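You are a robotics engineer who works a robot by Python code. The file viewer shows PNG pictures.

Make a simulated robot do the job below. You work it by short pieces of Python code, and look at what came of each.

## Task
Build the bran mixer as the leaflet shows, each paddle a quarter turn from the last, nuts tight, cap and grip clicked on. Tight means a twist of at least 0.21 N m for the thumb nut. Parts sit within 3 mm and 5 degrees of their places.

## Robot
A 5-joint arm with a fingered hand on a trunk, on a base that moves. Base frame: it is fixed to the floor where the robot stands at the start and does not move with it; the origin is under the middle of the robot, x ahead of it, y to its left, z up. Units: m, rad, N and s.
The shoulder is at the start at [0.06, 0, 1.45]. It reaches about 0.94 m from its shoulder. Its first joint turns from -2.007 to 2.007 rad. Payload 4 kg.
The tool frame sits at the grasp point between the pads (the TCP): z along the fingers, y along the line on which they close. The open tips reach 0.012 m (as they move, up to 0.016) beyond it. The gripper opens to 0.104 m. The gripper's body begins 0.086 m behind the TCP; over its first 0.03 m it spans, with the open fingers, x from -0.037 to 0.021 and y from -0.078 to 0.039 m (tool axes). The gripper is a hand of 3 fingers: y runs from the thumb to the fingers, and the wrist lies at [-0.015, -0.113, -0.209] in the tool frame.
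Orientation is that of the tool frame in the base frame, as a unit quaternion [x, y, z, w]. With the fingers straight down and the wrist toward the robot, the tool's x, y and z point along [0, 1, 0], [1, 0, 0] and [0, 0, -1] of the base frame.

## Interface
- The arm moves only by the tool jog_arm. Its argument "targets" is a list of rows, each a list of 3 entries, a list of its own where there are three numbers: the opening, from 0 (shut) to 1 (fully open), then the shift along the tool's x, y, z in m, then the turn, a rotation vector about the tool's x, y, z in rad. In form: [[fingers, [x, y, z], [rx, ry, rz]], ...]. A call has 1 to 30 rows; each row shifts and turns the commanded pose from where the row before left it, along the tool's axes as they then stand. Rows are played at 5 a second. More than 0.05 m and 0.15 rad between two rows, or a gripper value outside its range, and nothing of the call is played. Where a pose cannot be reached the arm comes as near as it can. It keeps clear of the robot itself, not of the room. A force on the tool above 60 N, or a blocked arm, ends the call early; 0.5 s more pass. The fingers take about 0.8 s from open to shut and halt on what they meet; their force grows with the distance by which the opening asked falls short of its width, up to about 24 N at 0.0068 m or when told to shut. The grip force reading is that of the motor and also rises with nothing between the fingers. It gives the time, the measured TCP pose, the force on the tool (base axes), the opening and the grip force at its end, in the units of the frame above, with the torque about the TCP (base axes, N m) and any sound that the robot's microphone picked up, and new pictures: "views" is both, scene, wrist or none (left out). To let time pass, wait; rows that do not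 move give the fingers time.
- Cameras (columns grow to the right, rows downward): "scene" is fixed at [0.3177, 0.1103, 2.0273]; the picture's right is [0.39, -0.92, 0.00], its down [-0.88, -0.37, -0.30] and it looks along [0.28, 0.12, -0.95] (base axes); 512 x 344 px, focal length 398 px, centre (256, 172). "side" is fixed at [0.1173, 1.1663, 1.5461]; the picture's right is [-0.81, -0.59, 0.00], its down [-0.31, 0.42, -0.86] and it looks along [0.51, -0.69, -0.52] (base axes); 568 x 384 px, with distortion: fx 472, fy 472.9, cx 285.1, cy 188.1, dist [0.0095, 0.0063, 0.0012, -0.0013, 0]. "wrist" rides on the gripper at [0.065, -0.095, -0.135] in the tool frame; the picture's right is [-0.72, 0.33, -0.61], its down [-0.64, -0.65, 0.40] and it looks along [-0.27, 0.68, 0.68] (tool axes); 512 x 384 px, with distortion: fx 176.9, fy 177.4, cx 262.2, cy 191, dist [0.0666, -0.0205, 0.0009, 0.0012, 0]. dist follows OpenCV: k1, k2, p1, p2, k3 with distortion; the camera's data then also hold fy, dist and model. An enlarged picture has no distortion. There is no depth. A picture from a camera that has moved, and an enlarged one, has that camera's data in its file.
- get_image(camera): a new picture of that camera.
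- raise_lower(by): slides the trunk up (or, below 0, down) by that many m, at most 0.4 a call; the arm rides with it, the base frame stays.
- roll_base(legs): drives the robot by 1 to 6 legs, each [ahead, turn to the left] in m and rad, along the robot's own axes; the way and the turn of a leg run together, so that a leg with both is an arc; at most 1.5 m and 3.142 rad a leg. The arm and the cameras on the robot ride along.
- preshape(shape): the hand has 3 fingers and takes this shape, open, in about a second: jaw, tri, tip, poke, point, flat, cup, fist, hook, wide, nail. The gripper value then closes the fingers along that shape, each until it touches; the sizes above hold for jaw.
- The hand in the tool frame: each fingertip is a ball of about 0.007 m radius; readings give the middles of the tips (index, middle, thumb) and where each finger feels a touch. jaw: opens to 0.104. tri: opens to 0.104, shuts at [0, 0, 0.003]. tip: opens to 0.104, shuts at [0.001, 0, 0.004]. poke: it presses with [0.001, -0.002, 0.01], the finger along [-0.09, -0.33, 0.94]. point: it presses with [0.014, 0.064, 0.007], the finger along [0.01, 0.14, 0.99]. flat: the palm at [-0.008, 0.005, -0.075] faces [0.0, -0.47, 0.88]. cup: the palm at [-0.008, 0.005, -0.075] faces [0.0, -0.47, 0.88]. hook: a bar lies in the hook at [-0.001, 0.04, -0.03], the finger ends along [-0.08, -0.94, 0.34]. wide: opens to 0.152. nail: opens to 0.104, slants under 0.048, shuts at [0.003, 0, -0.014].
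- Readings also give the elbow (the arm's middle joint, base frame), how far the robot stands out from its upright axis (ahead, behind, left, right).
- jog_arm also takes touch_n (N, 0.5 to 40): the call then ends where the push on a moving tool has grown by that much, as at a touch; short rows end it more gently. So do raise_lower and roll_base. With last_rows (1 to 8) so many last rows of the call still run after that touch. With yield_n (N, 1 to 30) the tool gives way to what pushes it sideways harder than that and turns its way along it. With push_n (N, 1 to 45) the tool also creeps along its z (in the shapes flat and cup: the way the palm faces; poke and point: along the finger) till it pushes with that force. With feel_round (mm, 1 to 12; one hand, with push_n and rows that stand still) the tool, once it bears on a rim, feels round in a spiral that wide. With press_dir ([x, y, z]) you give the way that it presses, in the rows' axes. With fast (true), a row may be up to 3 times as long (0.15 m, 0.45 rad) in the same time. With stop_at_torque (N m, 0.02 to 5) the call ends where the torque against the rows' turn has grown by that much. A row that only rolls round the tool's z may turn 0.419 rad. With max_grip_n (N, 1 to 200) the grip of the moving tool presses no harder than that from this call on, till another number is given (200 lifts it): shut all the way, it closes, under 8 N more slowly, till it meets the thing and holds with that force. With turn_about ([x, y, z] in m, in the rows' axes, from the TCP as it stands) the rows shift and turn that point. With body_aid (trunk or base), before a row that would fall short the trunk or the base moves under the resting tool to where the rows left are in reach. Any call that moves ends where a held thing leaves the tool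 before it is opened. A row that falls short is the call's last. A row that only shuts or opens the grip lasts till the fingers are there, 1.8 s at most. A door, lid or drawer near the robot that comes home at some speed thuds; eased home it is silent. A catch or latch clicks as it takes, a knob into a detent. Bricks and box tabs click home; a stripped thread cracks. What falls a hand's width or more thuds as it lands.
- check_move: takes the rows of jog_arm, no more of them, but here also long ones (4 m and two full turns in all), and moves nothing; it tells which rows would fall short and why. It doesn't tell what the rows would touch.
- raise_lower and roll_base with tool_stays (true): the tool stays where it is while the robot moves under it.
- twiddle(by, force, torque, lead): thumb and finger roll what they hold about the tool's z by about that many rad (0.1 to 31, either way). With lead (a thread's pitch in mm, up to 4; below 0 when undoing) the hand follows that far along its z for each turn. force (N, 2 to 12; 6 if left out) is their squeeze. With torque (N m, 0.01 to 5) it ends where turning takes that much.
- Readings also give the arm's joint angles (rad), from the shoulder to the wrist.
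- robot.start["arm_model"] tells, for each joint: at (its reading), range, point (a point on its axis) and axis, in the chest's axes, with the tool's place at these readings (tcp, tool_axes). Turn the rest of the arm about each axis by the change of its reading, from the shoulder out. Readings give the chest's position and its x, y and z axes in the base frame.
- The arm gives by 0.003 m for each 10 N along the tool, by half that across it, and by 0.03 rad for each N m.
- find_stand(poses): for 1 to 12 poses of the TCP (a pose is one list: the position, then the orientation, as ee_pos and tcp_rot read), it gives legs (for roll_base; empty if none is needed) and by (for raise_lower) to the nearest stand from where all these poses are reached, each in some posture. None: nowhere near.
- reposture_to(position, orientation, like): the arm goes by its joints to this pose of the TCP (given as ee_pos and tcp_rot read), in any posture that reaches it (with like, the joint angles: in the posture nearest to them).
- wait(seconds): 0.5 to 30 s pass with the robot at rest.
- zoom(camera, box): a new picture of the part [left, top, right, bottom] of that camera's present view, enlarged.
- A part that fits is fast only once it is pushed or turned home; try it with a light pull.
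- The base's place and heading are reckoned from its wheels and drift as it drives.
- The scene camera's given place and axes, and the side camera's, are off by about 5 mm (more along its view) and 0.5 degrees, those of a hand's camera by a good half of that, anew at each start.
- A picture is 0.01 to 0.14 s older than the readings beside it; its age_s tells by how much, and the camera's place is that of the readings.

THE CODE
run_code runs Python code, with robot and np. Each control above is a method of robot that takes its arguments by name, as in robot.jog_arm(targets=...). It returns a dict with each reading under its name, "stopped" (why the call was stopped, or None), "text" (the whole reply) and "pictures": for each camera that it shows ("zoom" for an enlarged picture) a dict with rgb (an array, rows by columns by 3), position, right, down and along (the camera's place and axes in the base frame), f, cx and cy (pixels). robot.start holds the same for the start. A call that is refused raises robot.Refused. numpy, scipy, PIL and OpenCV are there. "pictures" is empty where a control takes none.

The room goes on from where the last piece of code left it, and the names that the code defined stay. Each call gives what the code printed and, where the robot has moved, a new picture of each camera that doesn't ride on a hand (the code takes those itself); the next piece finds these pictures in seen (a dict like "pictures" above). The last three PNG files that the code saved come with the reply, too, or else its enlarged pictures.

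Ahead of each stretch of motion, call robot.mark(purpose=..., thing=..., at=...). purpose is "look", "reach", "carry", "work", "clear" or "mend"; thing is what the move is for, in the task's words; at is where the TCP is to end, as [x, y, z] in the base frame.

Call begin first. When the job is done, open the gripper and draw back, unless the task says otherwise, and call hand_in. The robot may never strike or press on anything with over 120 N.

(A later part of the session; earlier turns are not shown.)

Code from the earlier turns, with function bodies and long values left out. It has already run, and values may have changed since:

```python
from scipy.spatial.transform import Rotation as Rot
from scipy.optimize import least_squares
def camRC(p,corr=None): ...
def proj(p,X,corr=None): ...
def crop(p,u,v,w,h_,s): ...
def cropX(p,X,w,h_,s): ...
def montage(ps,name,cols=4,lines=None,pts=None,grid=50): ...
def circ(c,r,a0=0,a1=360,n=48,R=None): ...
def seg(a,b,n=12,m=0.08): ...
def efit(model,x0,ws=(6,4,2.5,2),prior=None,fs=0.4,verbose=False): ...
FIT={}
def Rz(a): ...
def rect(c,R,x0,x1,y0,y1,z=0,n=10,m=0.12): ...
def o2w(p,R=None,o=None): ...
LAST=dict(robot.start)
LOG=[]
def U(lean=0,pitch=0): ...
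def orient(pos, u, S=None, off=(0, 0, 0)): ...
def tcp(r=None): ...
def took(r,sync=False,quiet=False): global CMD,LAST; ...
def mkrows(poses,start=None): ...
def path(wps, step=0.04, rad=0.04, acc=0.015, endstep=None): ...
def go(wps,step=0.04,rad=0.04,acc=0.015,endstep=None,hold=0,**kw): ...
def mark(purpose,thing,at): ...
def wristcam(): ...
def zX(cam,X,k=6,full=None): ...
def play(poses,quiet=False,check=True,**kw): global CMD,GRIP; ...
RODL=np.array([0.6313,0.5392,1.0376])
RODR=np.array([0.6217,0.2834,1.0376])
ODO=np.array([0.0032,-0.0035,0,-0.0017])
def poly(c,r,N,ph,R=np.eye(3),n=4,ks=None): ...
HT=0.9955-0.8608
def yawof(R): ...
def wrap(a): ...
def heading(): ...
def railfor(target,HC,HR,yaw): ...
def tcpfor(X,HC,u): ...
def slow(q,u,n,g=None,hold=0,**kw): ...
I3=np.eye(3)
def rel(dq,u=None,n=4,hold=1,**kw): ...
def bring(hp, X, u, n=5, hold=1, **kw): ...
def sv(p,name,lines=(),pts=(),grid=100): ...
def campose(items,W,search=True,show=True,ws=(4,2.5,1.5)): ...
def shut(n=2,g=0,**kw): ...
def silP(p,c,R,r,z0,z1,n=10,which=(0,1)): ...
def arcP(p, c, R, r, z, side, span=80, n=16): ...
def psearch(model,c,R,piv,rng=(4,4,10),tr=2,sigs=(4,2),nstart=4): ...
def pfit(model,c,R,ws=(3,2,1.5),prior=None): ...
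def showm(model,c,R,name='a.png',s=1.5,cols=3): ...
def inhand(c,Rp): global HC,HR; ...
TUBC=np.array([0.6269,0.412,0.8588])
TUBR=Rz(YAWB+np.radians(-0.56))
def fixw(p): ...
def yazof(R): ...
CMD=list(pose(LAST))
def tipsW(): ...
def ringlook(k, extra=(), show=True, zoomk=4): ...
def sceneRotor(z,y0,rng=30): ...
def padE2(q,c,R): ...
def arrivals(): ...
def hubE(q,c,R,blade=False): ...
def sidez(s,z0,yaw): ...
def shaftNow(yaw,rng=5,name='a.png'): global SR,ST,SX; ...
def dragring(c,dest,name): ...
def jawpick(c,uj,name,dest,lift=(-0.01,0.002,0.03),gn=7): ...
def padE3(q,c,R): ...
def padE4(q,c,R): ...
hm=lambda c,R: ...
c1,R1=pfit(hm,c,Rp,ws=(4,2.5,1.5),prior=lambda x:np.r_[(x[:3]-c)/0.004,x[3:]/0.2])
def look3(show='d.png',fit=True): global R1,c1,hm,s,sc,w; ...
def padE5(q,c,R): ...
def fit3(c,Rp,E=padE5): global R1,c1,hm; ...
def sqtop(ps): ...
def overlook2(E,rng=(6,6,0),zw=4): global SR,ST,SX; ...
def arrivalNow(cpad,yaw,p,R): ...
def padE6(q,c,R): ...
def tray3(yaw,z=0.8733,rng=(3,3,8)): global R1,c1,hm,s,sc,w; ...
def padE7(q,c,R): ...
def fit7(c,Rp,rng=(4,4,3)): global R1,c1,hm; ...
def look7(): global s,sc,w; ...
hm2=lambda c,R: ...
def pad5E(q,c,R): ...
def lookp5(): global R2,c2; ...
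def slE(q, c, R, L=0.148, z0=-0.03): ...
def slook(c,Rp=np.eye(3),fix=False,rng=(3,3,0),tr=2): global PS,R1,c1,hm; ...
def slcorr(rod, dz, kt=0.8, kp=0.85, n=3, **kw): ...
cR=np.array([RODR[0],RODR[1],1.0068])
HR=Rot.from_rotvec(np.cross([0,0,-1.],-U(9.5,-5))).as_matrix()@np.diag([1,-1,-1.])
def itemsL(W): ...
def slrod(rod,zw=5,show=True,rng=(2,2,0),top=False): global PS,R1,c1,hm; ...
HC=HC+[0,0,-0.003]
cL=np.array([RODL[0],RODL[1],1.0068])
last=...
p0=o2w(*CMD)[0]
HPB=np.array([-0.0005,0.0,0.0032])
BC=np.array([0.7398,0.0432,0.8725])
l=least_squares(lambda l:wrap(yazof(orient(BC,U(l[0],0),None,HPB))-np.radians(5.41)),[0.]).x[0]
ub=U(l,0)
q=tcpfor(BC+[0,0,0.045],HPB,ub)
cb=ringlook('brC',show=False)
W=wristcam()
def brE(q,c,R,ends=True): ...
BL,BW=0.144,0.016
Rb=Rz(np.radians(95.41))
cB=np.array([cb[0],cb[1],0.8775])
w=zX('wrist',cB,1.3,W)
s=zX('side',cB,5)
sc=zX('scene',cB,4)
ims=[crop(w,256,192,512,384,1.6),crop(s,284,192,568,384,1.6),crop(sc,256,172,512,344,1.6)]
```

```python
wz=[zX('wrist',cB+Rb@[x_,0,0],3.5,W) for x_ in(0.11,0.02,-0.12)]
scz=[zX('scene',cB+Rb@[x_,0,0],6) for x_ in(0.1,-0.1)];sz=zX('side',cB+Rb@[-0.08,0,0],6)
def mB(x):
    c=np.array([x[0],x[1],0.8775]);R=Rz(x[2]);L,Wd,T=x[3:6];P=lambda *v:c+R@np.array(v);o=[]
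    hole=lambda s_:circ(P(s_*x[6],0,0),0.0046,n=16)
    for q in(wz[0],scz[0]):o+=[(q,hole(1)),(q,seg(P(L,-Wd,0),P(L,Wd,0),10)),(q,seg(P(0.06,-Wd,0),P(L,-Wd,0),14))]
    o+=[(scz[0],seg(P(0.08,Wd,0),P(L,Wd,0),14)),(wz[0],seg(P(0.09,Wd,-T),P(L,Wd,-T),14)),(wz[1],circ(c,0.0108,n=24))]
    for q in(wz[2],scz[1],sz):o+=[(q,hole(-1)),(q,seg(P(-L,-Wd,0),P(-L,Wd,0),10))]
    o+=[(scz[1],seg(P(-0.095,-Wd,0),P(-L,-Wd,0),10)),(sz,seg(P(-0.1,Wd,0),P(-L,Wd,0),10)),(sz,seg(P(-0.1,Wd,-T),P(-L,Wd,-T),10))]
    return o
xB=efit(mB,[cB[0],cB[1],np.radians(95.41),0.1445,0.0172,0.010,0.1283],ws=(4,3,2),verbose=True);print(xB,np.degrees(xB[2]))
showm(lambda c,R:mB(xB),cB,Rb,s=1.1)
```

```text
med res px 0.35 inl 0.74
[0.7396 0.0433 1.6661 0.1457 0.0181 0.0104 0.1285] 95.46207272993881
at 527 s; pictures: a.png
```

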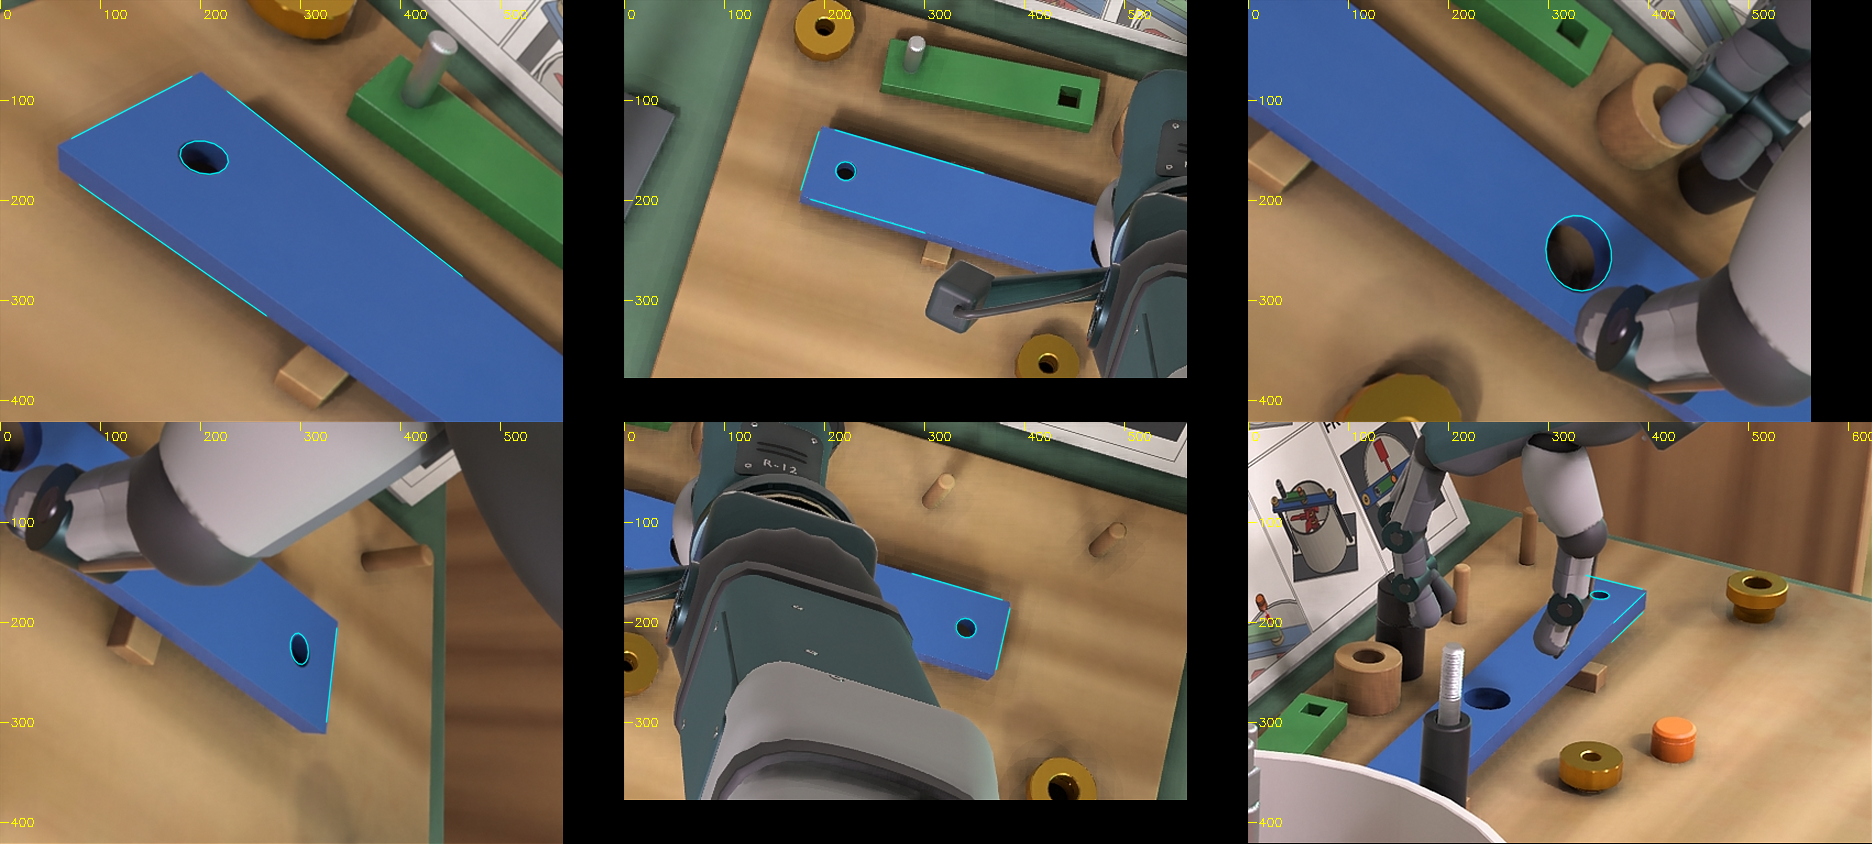

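```python
BL,BW,BH=0.1457,0.018,0.1283
BC=np.array([cb[0],cb[1],0.8726]);q=tcpfor(BC,HPB,ub)
r=go([(q+[0,0,0.006],ub,0.44)],step=0.013,rad=0.01,acc=0.007,endstep=0.005,hold=0)
r=bring(HPB,BC,ub,n=2,hold=0,touch_n=3)
p,R=tcp();print('centre in tool',R.T@(BC-p),[round(t[2],4) for t in tipsW()])
```

```text
t 528.4 tcp [0.7398 0.0437 0.8807] lean/pitch [ 0.25 -0.07] yaz 5.27 F [-0.7, 0.7, -0.7] M [0.01, 0.02, -0.02] gap 0.0457 0.1 stop None {}
t 529.6 tcp [0.7404 0.0433 0.8779] lean/pitch [ 0.25 -0.23] yaz 5.27 F [-1.1, -0.8, 1.0] M [-0.02, -0.01, -0.04] gap 0.0445 0.0 stop stopped in row 2: the force on the tool changed by as much as was asked; the commanded pose now lies on the row's line, as far along as the tool got {'touch': [None, [-0.0078, 0.0484, -0.0032], None]}
centre in tool [-0.0002 -0.0011  0.0053] [np.float64(0.8745), np.float64(0.8738), np.float64(0.8743)]
at 530 s; pictures: scene, side
```

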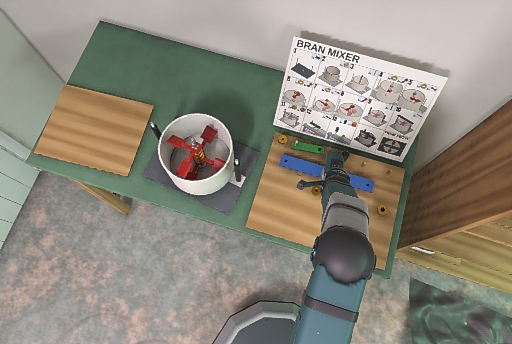

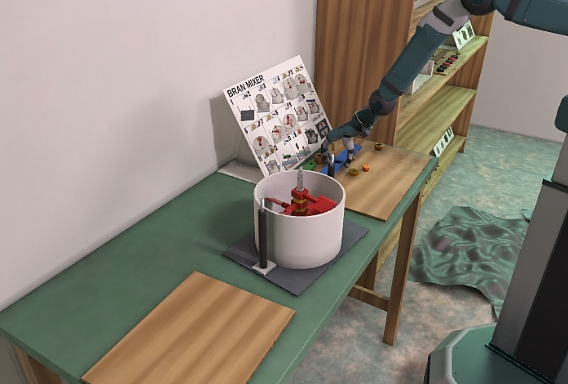

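```python
r=rel([-0.001,0,-0.0018],n=2,hold=0,g=0.38)
p,R=tcp();print('centre in tool',R.T@(BC-p),[round(t[2],4) for t in tipsW()])
r=shut(2,g=0,max_grip_n=200);print(LAST['fingertips'])
mark('carry','bridge',(0.6265,0.4113,1.015))
p0=o2w(*CMD)[0];r=go([(p0+[0,0,0.02],ub),(p0+[-0.008,0,0.045],ub)],step=0.012,rad=0.01,acc=0.004,endstep=0.008,hold=1);print(LAST['fingertips'])
def brM(c,R,PS):
    P=lambda *v:c+R@np.array(v);L,Wd,T=BL,BW,0.0102;o=[]
    hole=lambda s_:circ(P(s_*BH,0,0),0.0046,n=16,R=R)
    for k,q in PS.items():
        s_=1 if k[-1]=='L' else -1
        if k=='wC':o+=[(q,arcP(q,c,R,0.0108,0,-1,70))];continue
        v=R.T@(camRC(q)[1]-c);sy=1 if v[1]>0 else -1
        o+=[(q,hole(s_)),(q,seg(P(s_*0.105,-sy*Wd,0),P(s_*L,-sy*Wd,0),10)),(q,seg(P(s_*0.105,sy*Wd,-T),P(s_*L,sy*Wd,-T),10))]
        o+=[(q,seg(P(s_*L,-Wd,0),P(s_*L,Wd,0),8))] if v[0]*s_<L else [(q,seg(P(s_*L,-Wd,-T),P(s_*L,Wd,-T),8))]
    return o
def brlook(c,Rp,keys,fix=False,rng=(2,2,2),tr=2,extra=None):
    global c1,R1,PSB,W
    if not fix:W=wristcam()
    PSB={}
    for k in keys:
        X=c+Rp@[{'L':0.125,'R':-0.125,'C':0}[k[-1]],0,0]
        if k[0]=='w':q=zX('wrist',X,5,W);PSB[k]=fixw(q) if fix else q
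        else:PSB[k]=zX({'s':'side','c':'scene'}[k[0]],X,6)
    hm=lambda c,R:brM(c,R,PSB)
    c1,R1=psearch(hm,c,Rp,c,rng=rng,tr=tr,nstart=2);c1,R1=pfit(hm,c1,R1,prior=lambda x:np.r_[(x[:3]-c)/0.004,x[3:]/0.1])
    ims=[];ln={}
    for i,(k,q) in enumerate(PSB.items()):
        X=c1+R1@[{'L':0.125,'R':-0.125,'C':0}[k[-1]],0,0];ims.append(cropX(q,X,280,230,2.2));ln[i]=[Q for q_,Q in hm(c1,R1) if q_ is q]+(extra(q) if extra else [])
    montage(ims,'a.png',cols=3,lines=ln,grid=0);inhand(c1,R1)
    print('yaw',np.degrees(yawof(R1)).round(2),'seesaw (L up)',np.degrees(np.arcsin(R1[2,0])).round(2),'roll',np.degrees(np.arcsin(R1[2,1])).round(2))
p,R=tcp();brlook(p+R@[-0.0003,0,-0.0015],Rz(np.radians(95.4)),['wL','wR','cL','cR','sR'],rng=(3,3,2))
```

```text
t 530.5 tcp [0.7397 0.0454 0.8761] lean/pitch [ 0.33 -0.15] yaz 5.27 F [0.4, 0.3, -0.2] M [-0.02, 0.01, -0.03] gap 0.0382 0.1 stop None {}
centre in tool [-0.0024 -0.0006  0.0035] [np.float64(0.8718), np.float64(0.8726), np.float64(0.8732)]
t 531.6 tcp [0.7413 0.0439 0.8759] lean/pitch [ 0.33 -0.15] yaz 5.27 F [-0.9, -0.3, 0.1] M [-0.01, -0.02, -0.01] gap 0.0292 24.0 stop None {'touch': [[0.0067, 0.0175, 0.0037], [-0.0111, 0.0179, 0.0046], [0.0003, -0.0182, 0.003]]}
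[[0.0061, 0.0227, 0.0038], [-0.0105, 0.0221, 0.0046], [0.0002, -0.0233, 0.0025]]
t 533.3 tcp [0.7318 0.0452 0.9207] lean/pitch [0.39 0.42] yaz 5.43 F [-0.1, -1.2, -3.4] M [0.01, 0.01, -0.02] gap 0.0286 23.5 stop None {'touch': [[0.0072, 0.0178, 0.0039], [-0.0109, 0.018, 0.0038], [0.0005, -0.0179, 0.0036]]}
[[0.0069, 0.0221, 0.0037], [-0.0105, 0.0221, 0.0046], [0.0002, -0.0233, 0.0025]]
med res px 0.32 inl 0.69
c [0.7318 0.044  0.9234] up [0.013  0.0012 0.9999] yaw 95.77 | in hand [-0.0012 -0.0001 -0.0027] lean/pitch [ 0.39 -0.32] yaw 90.34
yaw 95.77 seesaw (L up) 0.01 roll 0.75
at 533 s; pictures: scene, side, a.png
```

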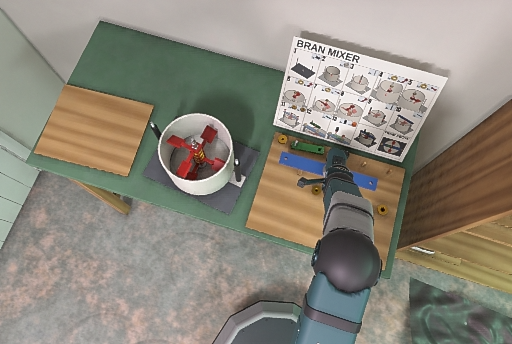

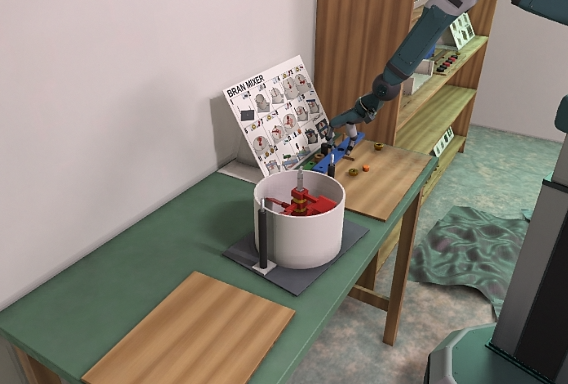

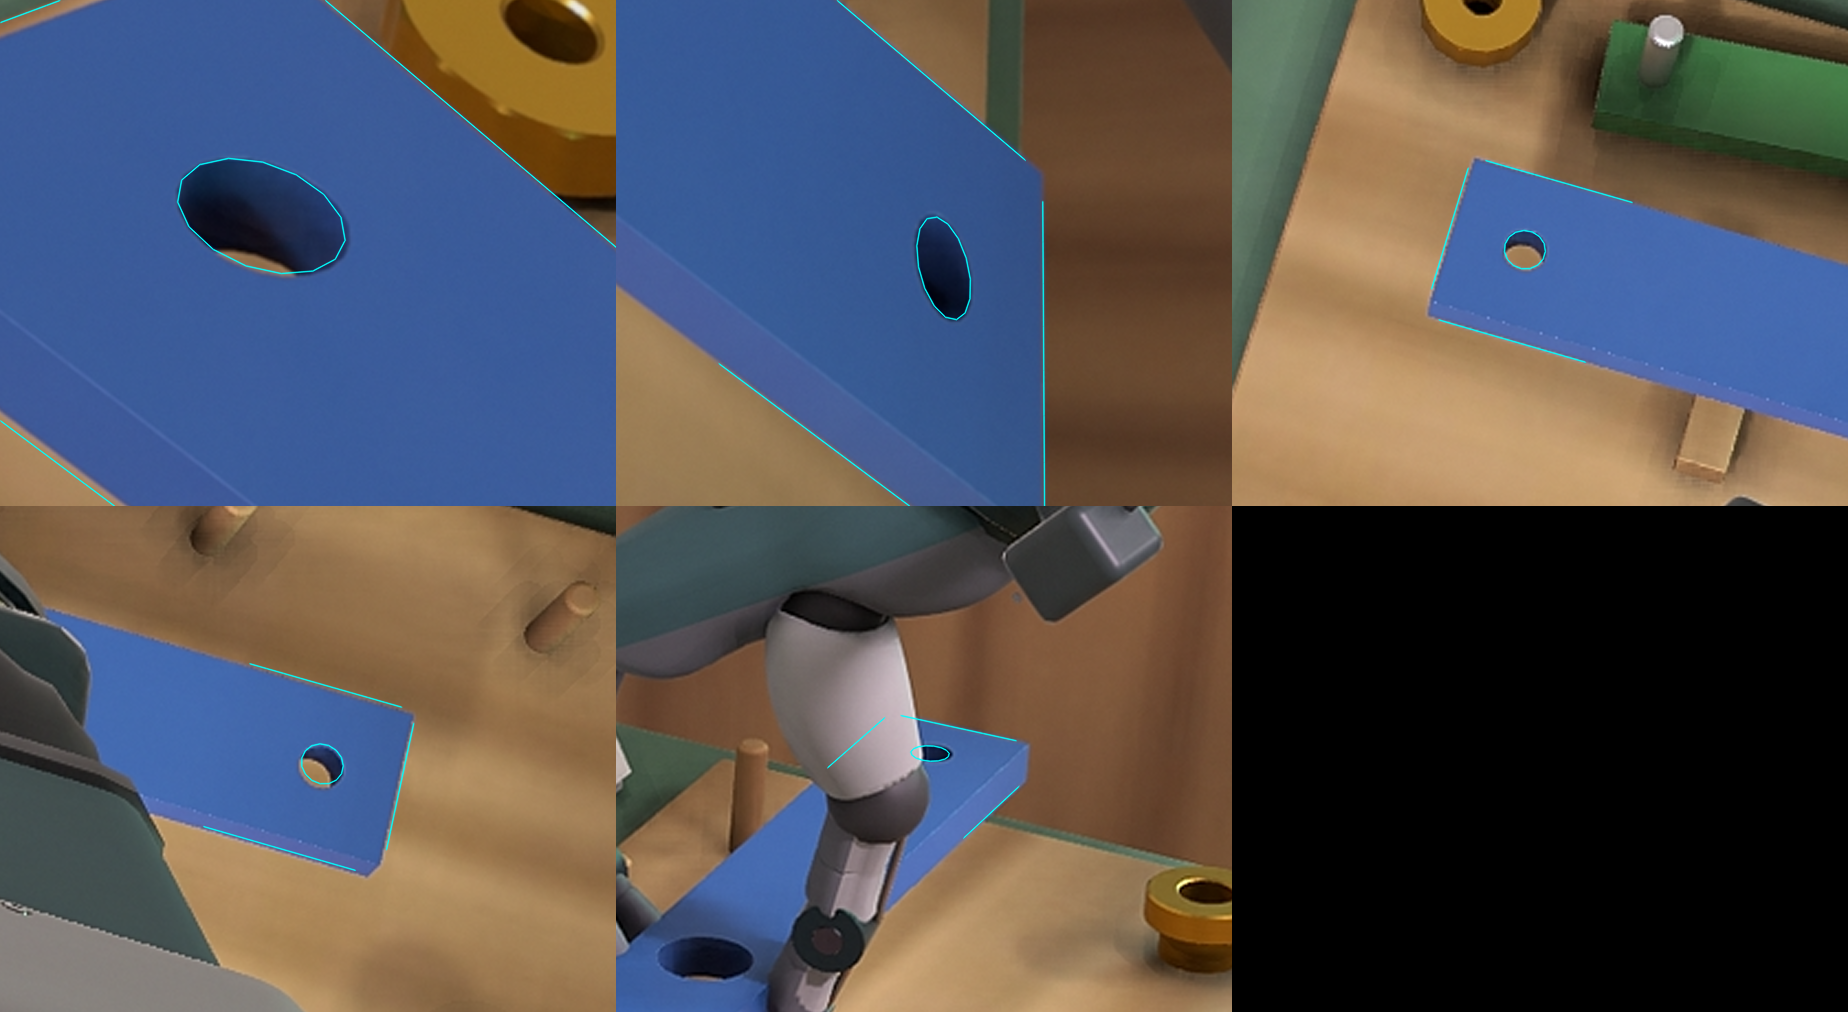

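```python
MID=(RODL+RODR)/2;YB=np.arctan2(*(RODL-RODR)[1::-1]);print(MID,np.degrees(YB))
tgt=np.array([MID[0],MID[1],1.03])
t_,S_,q_,R_=railfor(tgt,HC,HR,YB);print(t_,S_,q_,np.degrees(yazof(R_)))
hd=heading();e=np.array([np.cos(hd),np.sin(hd),0])
ubr=-HR[:,2];qh=q_-t_*e;qh[2]=1.092;print(qh)
p0=o2w(*CMD)[0]
ps=path([(p0+[-0.02,-0.005,0.10],ubr),(qh,ubr)],0.035,0.09,0.008,0.007)
for g,a,b in ps:print(a.round(3),np.degrees(yawof(b@HR)).round(1))
rows,_=mkrows(ps[:30]);print(robot.check_move(targets=rows)['text'])
```

```text
[0.6265 0.4113 1.0376] 87.85073703287334
0.45625729711284 [0.1852 0.421  1.305 ] [0.6266 0.4125 1.0273] -2.4929457264952313
[ 0.5403 -0.0355  1.092 ]
[0.73  0.043 0.928] 95.8
[0.727 0.042 0.942] 95.7
[0.723 0.041 0.963] 95.7
[0.715 0.039 0.991] 95.6
[0.699 0.033 1.017] 95.1
[0.676 0.023 1.035] 94.3
[0.649 0.011 1.047] 93.3
[ 0.622 -0.     1.058] 92.2
[ 0.595 -0.012  1.07 ] 90.9
[ 0.573 -0.022  1.079] 89.8
[ 0.557 -0.029  1.085] 88.8
[ 0.546 -0.033  1.09 ] 88.2
[ 0.54  -0.036  1.092] 87.9
every row is in reach
fingertips at the last pose, as now bent (base frame): [[0.562, -0.029, 1.09], [0.562, -0.046, 1.09], [0.517, -0.034, 1.091]]
at 533 s; pictures: scene, side
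```

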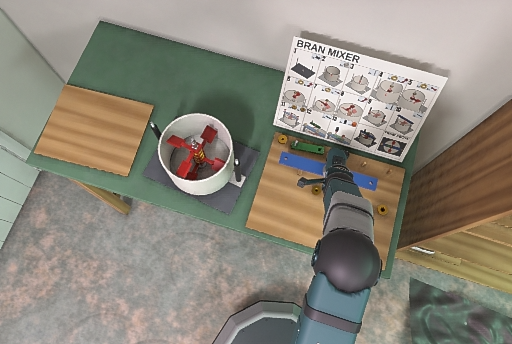

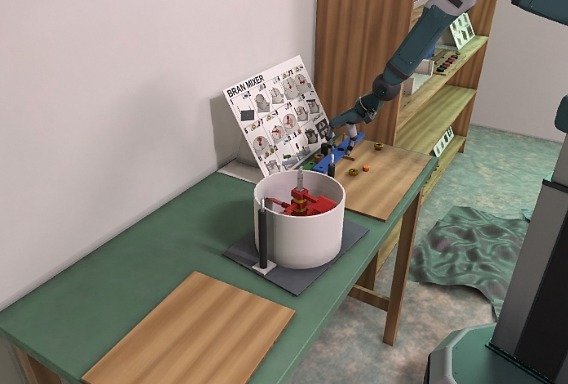

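```python
r=play(ps)
r=took(robot.roll_base(legs=[[round(t_,4),0]]),sync=True);print(r['text'])
STAND='fwd2'
W=wristcam()
w=zX('wrist',MID,1,W);sv(crop(w,256,192,512,384,2),'b.png',lines=[circ(RODL,0.004),circ(RODR,0.004),circ(cL,0.009),circ(cR,0.009)]+poly(TUBC+[0,0,HT],0.1026,32,0,TUBR,4,range(32)),grid=0)
```

```text
t 536.5 tcp [ 0.5418 -0.0345  1.0927] lean/pitch [0.41 0.07] yaz -2.59 F [-0.7, 0.1, -3.4] M [0.02, -0.01, -0.05] gap 0.0285 23.6 stop None {'touch': [[0.0051, 0.0179, 0.0042], [-0.0124, 0.0176, 0.0052], [0.0004, -0.0184, 0.0032]]}
t 539.6 tcp [0.6336 0.4248 1.0917] lean/pitch [ 0.4  -0.09] yaz -2.76 F [0.2, 0.0, -2.9] M [-0.02, -0.01, -0.01] gap 0.0285 23.8 stop None {'touch': [[0.0049, 0.0175, 0.0049], [-0.0096, 0.0174, 0.0036], [-0.0004, -0.0175, 0.0034]]}
t: 539.6
ee_pos: [0.6321, 0.4252, 1.0934]
tcp_rot: [0.724, 0.69, -0.002, 0.003]
ft_force: [0.2, 0.0, -2.9]
moment: [-0.02, -0.01, -0.01]
finger_gap: 0.0285
finger_force: 23.8
shape: jaw
fingertips: [[0.0056, 0.0219, 0.0039], [-0.0103, 0.0227, 0.0035], [-0.0008, -0.0214, 0.0037]]
touch: [[0.0049, 0.0175, 0.0049], [-0.0096, 0.0174, 0.0036], [-0.0004, -0.0175, 0.0034]]
joint angles: [1.433, 0.347, 0.0, 2.375, 0.0, -0.229, -0.012]
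elbow: [0.3377, 0.4247, 1.6127]
trunk travel left (down, up): [-0.819, 0.171]
robot x, y, heading: [0.1737, 0.379, 1.379]
stands out: [0.286, 0.286, 0.326, 0.498]
chest position: [0.1765, 0.3764, 1.3065]
chest axes: [[0.1932, 0.9812, -0.0005], [-0.9812, 0.1932, 0.0002], [0.0003, 0.0004, 1.0]]
at 540 s; pictures: scene, side, b.png
```

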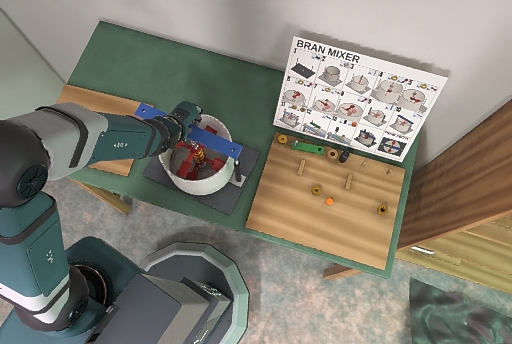

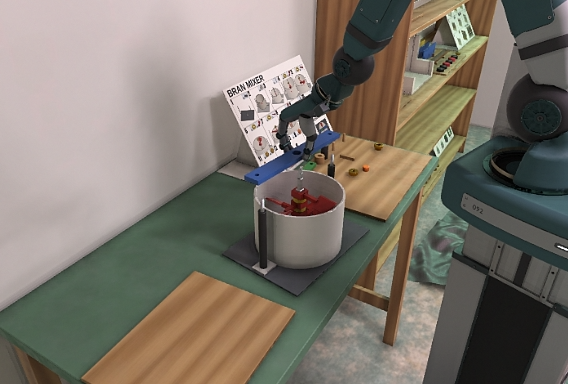

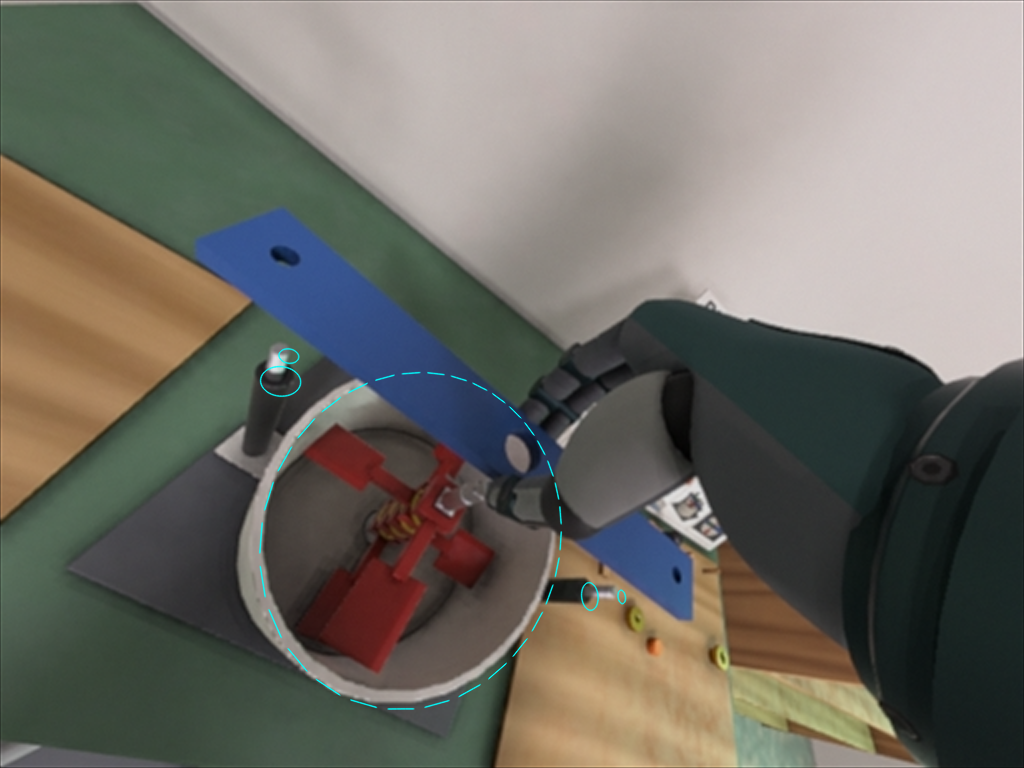

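```python
def itemsB(W,rim=(135,180,225)):
    it=[]
    for rod,cs_ in((RODL,cL),(RODR,cR)):
        it.append((zX('wrist',rod-[0,0,0.025],5,W),(lambda rod,cs_:lambda q:silP(q,rod,I3,0.004,-0.028,-0.003,8)+silP(q,cs_,I3,0.009,-0.04,-0.003,10)+[arcP(q,rod,I3,0.003,0,-1,70)])(rod,cs_)))
    t=TUBC+[0,0,HT]
    for a in rim:
        k0=int(round((a-np.degrees(yawof(TUBR)))/11.25));ks=[k%32 for k in range(k0-2,k0+2)];X=t+TUBR@[0.1*np.cos(np.radians(k0*11.25)),0.1*np.sin(np.radians(k0*11.25)),0]
        u,v=proj(W,X)
        if 15<u<497 and 15<v<369:it.append((zX('wrist',X,3,W),poly(t,0.1026,32,0,TUBR,4,ks)+poly(t,0.0986,32,0,TUBR,4,ks)))
    return it
W=wristcam();x=campose(itemsB(W),W,search=16);C0=camRC(W)[1]
```

```text
med res px 0.37 inl 0.71
camera shift mm [-0.0241 -1.7628 -0.3129] rot deg [-0.7154  0.2283 -0.2956]
at 540 s; pictures: a.png
```

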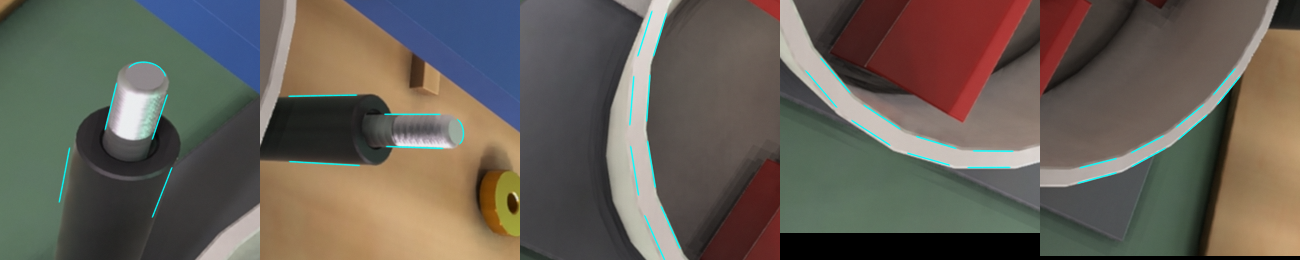

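```python
r=robot.get_image(camera='wrist');print(r['text'])
```

```text
taken
at 540 s; pictures: none, as the robot has not moved
```

```python
old=LAST
r=took(robot.wait(seconds=0.5),sync=True);print(r['robot x, y, heading'],r['joint angles'],old['joint angles'])
W=wristcam();x=campose(itemsB(W),W,search=8);C0=camRC(W)[1]
```

```text
t 540.1 tcp [0.6316 0.4233 1.0921] lean/pitch [ 0.32 -0.17] yaz -2.76 F [0.0, -0.9, -3.2] M [0.02, 0.0, 0.02] gap 0.0285 23.7 stop None {'touch': [[0.005, 0.0181, 0.0046], [-0.0101, 0.0183, 0.004], [-0.0012, -0.0179, 0.0028]]}
[0.1737, 0.3789, 1.377] [1.433, 0.347, 0.0, 2.375, 0.0, -0.229, -0.012] [1.433, 0.347, 0.0, 2.375, 0.0, -0.229, -0.012]
med res px 0.37 inl 0.75
camera shift mm [ 0.4502 -1.5358 -2.5027] rot deg [-0.6926  0.0636 -0.3029]
at 540 s; pictures: scene, side, a.png
```

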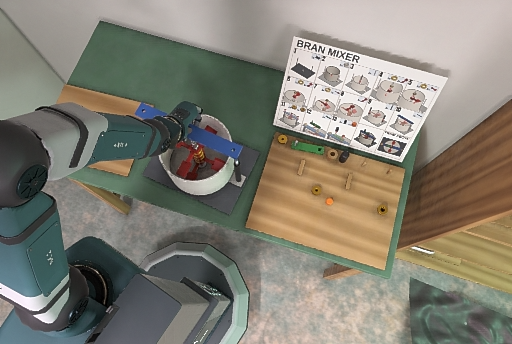

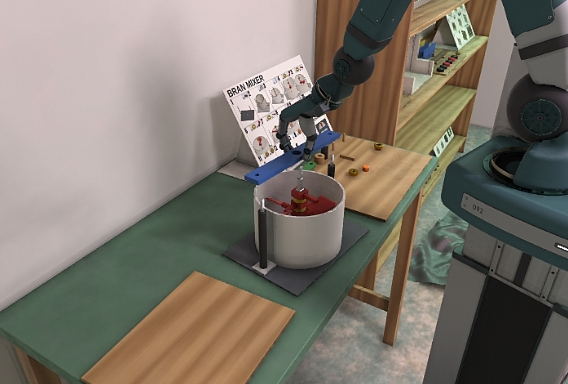

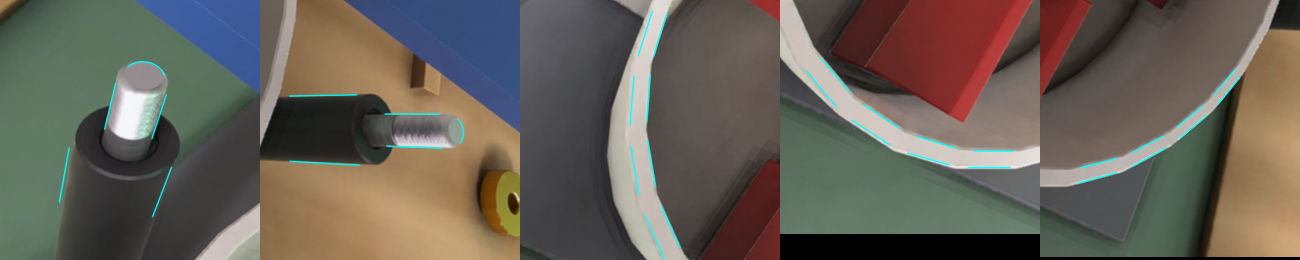

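```python
HC0,HR0=HC.copy(),HR.copy()
p,R=tcp()
brlook(p+R@HC0,R@HR0,['wL','wR'],rng=(1,1,1));cw,Rw=c1.copy(),R1.copy();HCw,HRw=HC.copy(),HR.copy()
rodsE=lambda q:[circ(RODL,0.003),circ(RODR,0.003)]
brlook(p+R@HC0+[0,-0.003,0],R@HR0,['cL','cR','sL','sR'],rng=(1,1,1),tr=4,extra=rodsE)
print('fixed - wrist',(c1-cw)*1000,np.degrees(Rot.from_matrix(R1@Rw.T).as_rotvec()))
```

```text
med res px 0.14 inl 0.82
c [0.6327 0.4247 1.0936] up [ 0.0144 -0.0134  0.9998] yaw 88.12 | in hand [ 0.0014  0.0011 -0.0015] lean/pitch [ 1.05 -1.03] yaw 90.88
yaw 88.12 seesaw (L up) 0.74 roll 0.85
med res px 0.16 inl 0.83
c [0.6315 0.4201 1.0934] up [ 0.0183 -0.0126  0.9998] yaw 88.15 | in hand [-0.0033  0.0001 -0.0013] lean/pitch [ 0.99 -1.25] yaw 90.9
yaw 88.15 seesaw (L up) 0.69 roll 1.07
fixed - wrist [-1.1493 -4.6358 -0.2167] [-0.0433  0.2201  0.0261]
at 540 s; pictures: a.png
```

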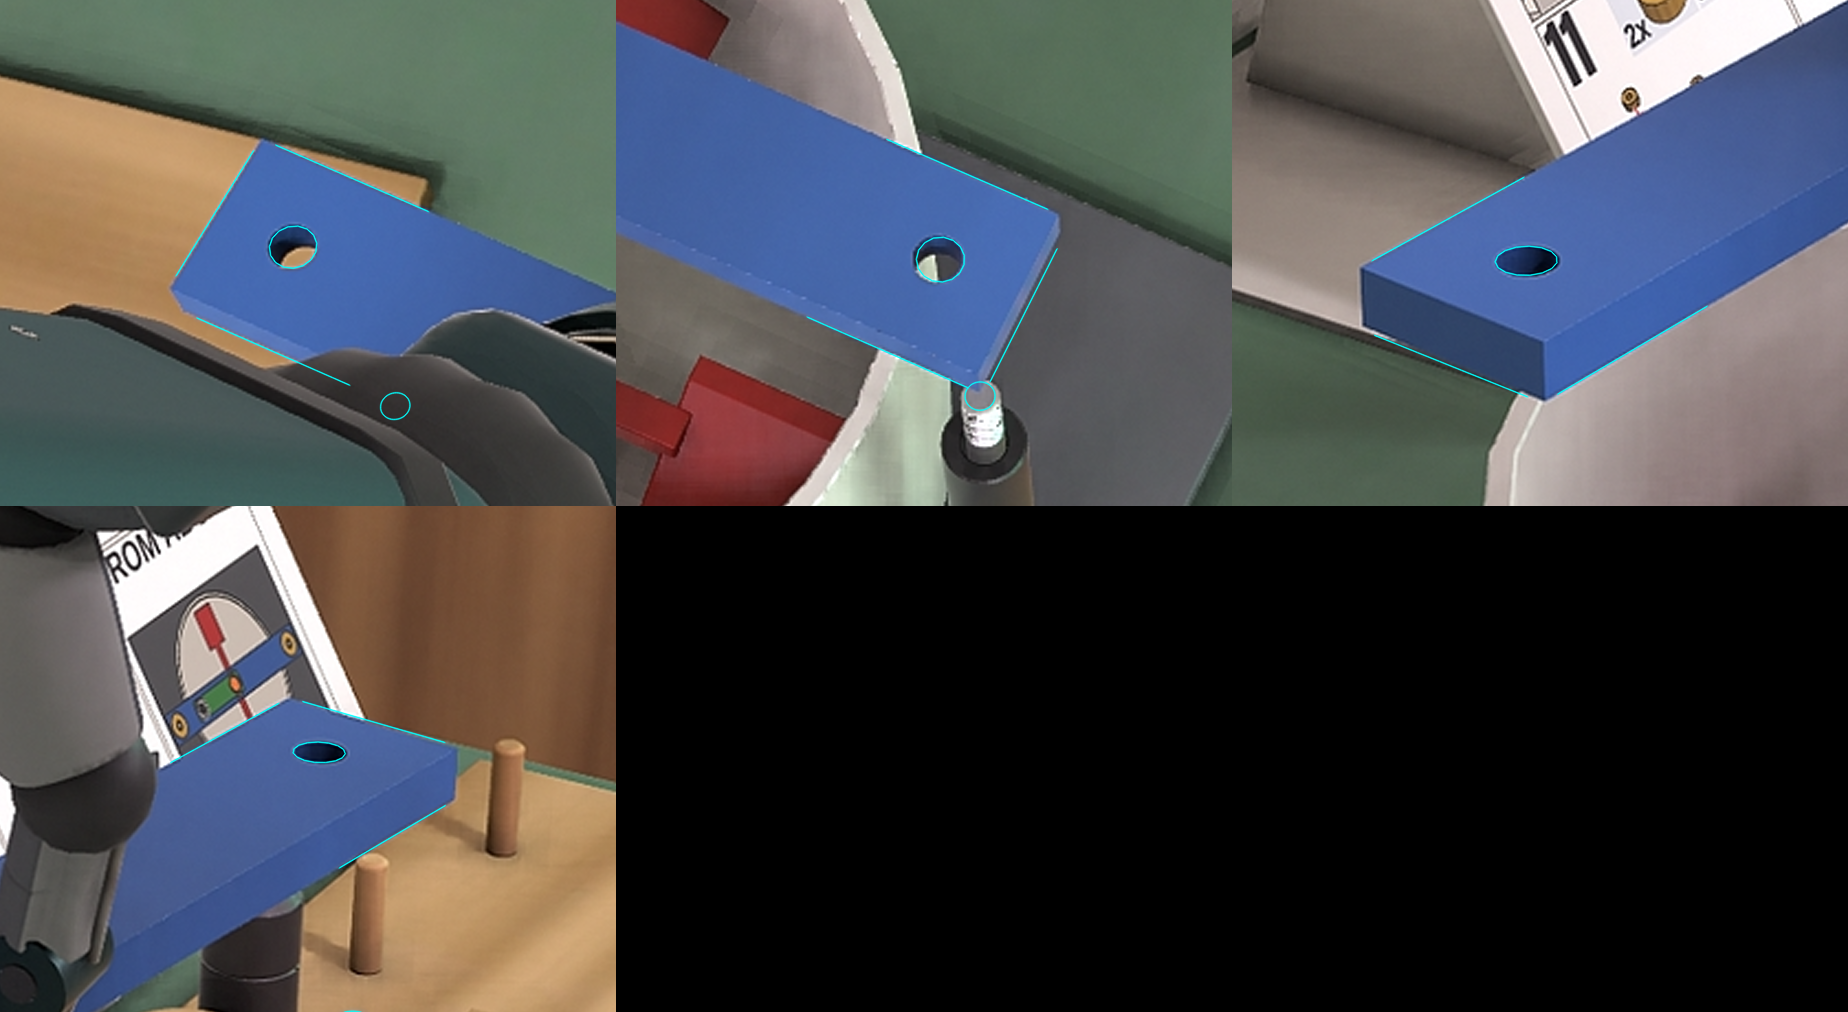

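```python
ODO=ODO+[-0.0008,-0.004,0,0];print(ODO)
inhand(c1,R1)
def brmove(z,kp=1.0,kr=1.0,n=4,hold=1,via=None,**kw):
    # commanded pose change that brings the bridge's middle to MID, its yaw to YB and its roll to 0
    pc,Rc=o2w(*CMD);p,R=tcp();hc=Rc.T@(c1-p);hr=Rc.T@R1
    X0=pc+Rc@hc;X=X0+np.r_[(MID-c1)[:2]*kp,z-c1[2]]
    u0=Rc.T@[0,0,-1.];l0=np.degrees([np.arctan2(u0[0],u0[2]),np.arcsin(u0[1])])
    y0=yawof(R1)
    def f(l):
        Q=orient(X,U(*l),None,hc)@hr;return [wrap(yawof(Q)-(y0+kr*(YB-y0))),Q[2,1]-(1-kr)*R1[2,1]]
    l=least_squares(f,l0).x;u=U(*l);Q=orient(X,u,None,hc)@hr;print('lean/pitch',l0,'->',l,'seesaw',np.degrees(Q[2,0]))
    q=tcpfor(X,hc,u)
    if via is not None:return go([(q+[0,0,via],u),(q,u)],step=0.01,rad=0.008,acc=0.005,endstep=0.003,hold=hold,**kw)
    return slow(q,u,n,hold=hold,**kw)
def brrep():
    for nm,s_,rod in(('L',1,RODL),('R',-1,RODR)):print(nm,'hole bottom - rod',((c1+R1@[s_*0.128,0,-0.0102]-rod)*1000).round(2))
r=brmove(1.053,via=0.02,hold=2)
p,R=tcp();brlook(p+R@HC,R@HR,['cL','cR','sL','sR'],rng=(1,1,1),tr=3,extra=rodsE);brrep()
```

```text
[ 0.0007 -0.0044 -0.     -0.0017]
c [0.6315 0.4201 1.0934] up [ 0.0183 -0.0126  0.9998] yaw 88.15 | in hand [ 0.0008  0.0007 -0.0013] lean/pitch [ 0.99 -1.25] yaw 90.9
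lean/pitch [ 0.3201 -0.1698] -> [ 1.1001 -1.2511] seesaw -0.10830830081642118
t 541.9 tcp [0.6269 0.4107 1.0517] lean/pitch [ 0.95 -1.  ] yaz -3.07 F [0.0, -0.7, -2.9] M [0.02, -0.01, 0.0] gap 0.0279 24.4 stop None {'touch': [[0.005, 0.0181, 0.0038], [-0.0114, 0.0182, 0.0038], [0.0003, -0.0176, 0.003]]}
med res px 0.19 inl 0.82
c [0.6269 0.4105 1.0532] up [-0.0044  0.004   1.    ] yaw 85.68 | in hand [-0.0002  0.     -0.0015] lean/pitch [ 0.73 -0.73] yaw 88.75
yaw 85.68 seesaw (L up) -0.21 roll -0.27
L hole bottom - rod [ 5.26 -1.08  4.89]
R hole bottom - rod [-4.43 -0.55  5.83]
at 542 s; pictures: scene, side, a.png
```

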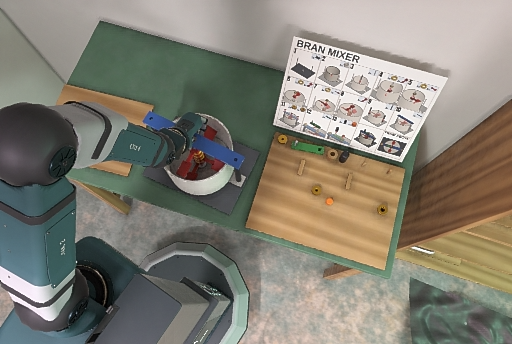

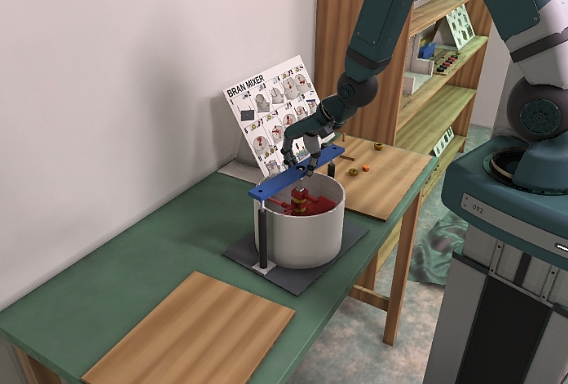

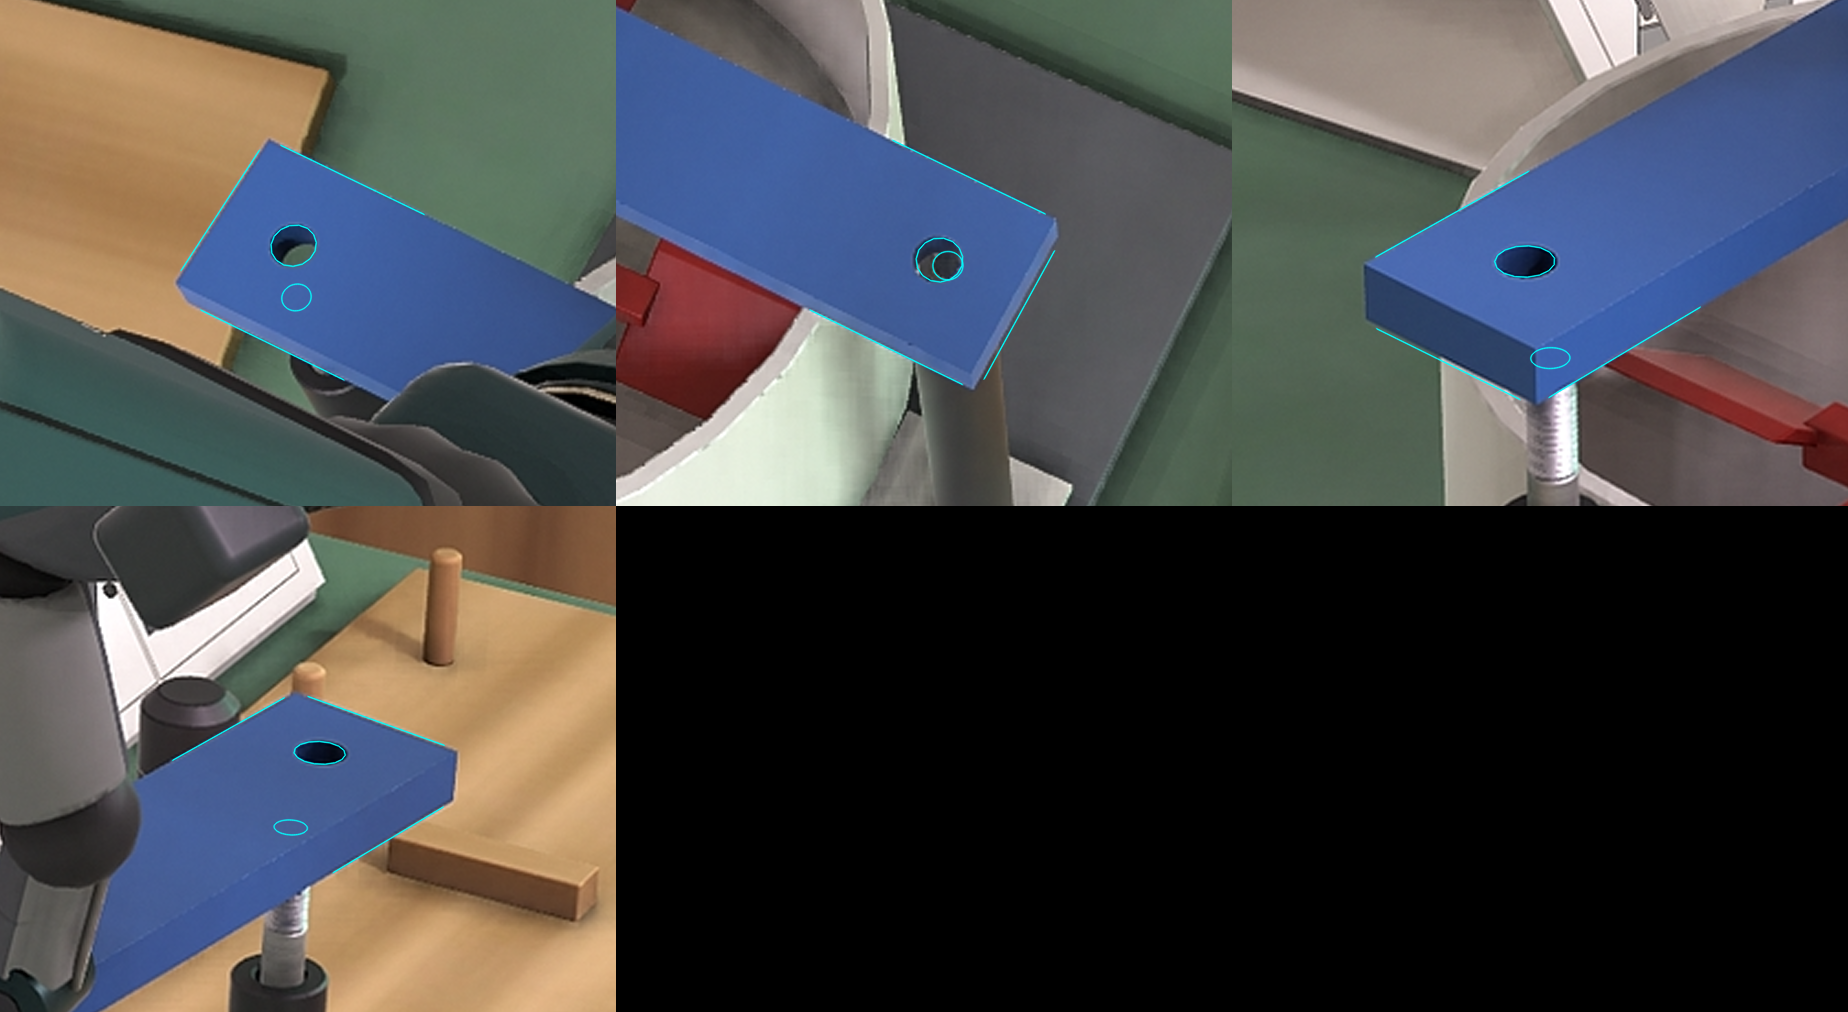

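```python
print(LAST['fingertips'])
cF,RF=c1.copy(),R1.copy()
brlook(cF,RF,['wL','wR'],rng=(1,1,2));
r=took(robot.wait(seconds=0.7));print(LAST['fingertips'])
brlook(cF,RF,['cL','cR','sL','sR'],rng=(1,1,2),tr=3,extra=rodsE);brrep()
```

```text
[[0.0045, 0.0221, 0.0048], [-0.0123, 0.0228, 0.0043], [-0.0004, -0.023, 0.0031]]
med res px 0.17 inl 0.8
c [0.6273 0.4111 1.0521] up [-0.0072  0.0058  1.    ] yaw 85.55 | in hand [ 0.0005  0.0004 -0.0004] lean/pitch [ 0.63 -0.57] yaw 88.62
yaw 85.55 seesaw (L up) -0.3 roll -0.44
t 542.6 tcp [0.6269 0.4107 1.0517] lean/pitch [ 0.95 -1.  ] yaz -3.07 F [-0.5, 0.1, -1.9] M [0.02, 0.05, 0.03] gap 0.0279 24.4 stop None {'touch': [[0.0053, 0.0183, 0.0041], [-0.0122, 0.018, 0.0038], [-0.0004, -0.0177, 0.0035]]}
[[0.0045, 0.0221, 0.0048], [-0.0123, 0.0228, 0.0043], [-0.0018, -0.0229, 0.0032]]
med res px 0.27 inl 0.67
c [0.6267 0.4104 1.0533] up [-0.0157  0.0027  0.9999] yaw 86.14 | in hand [-0.0003 -0.0001 -0.0016] lean/pitch [ 0.84 -0.09] yaw 89.21
yaw 86.14 seesaw (L up) -0.09 roll -0.91
L hole bottom - rod [ 4.19 -1.12  5.33]
R hole bottom - rod [-3.44 -0.74  5.76]
at 543 s; pictures: scene, side, a.png
```

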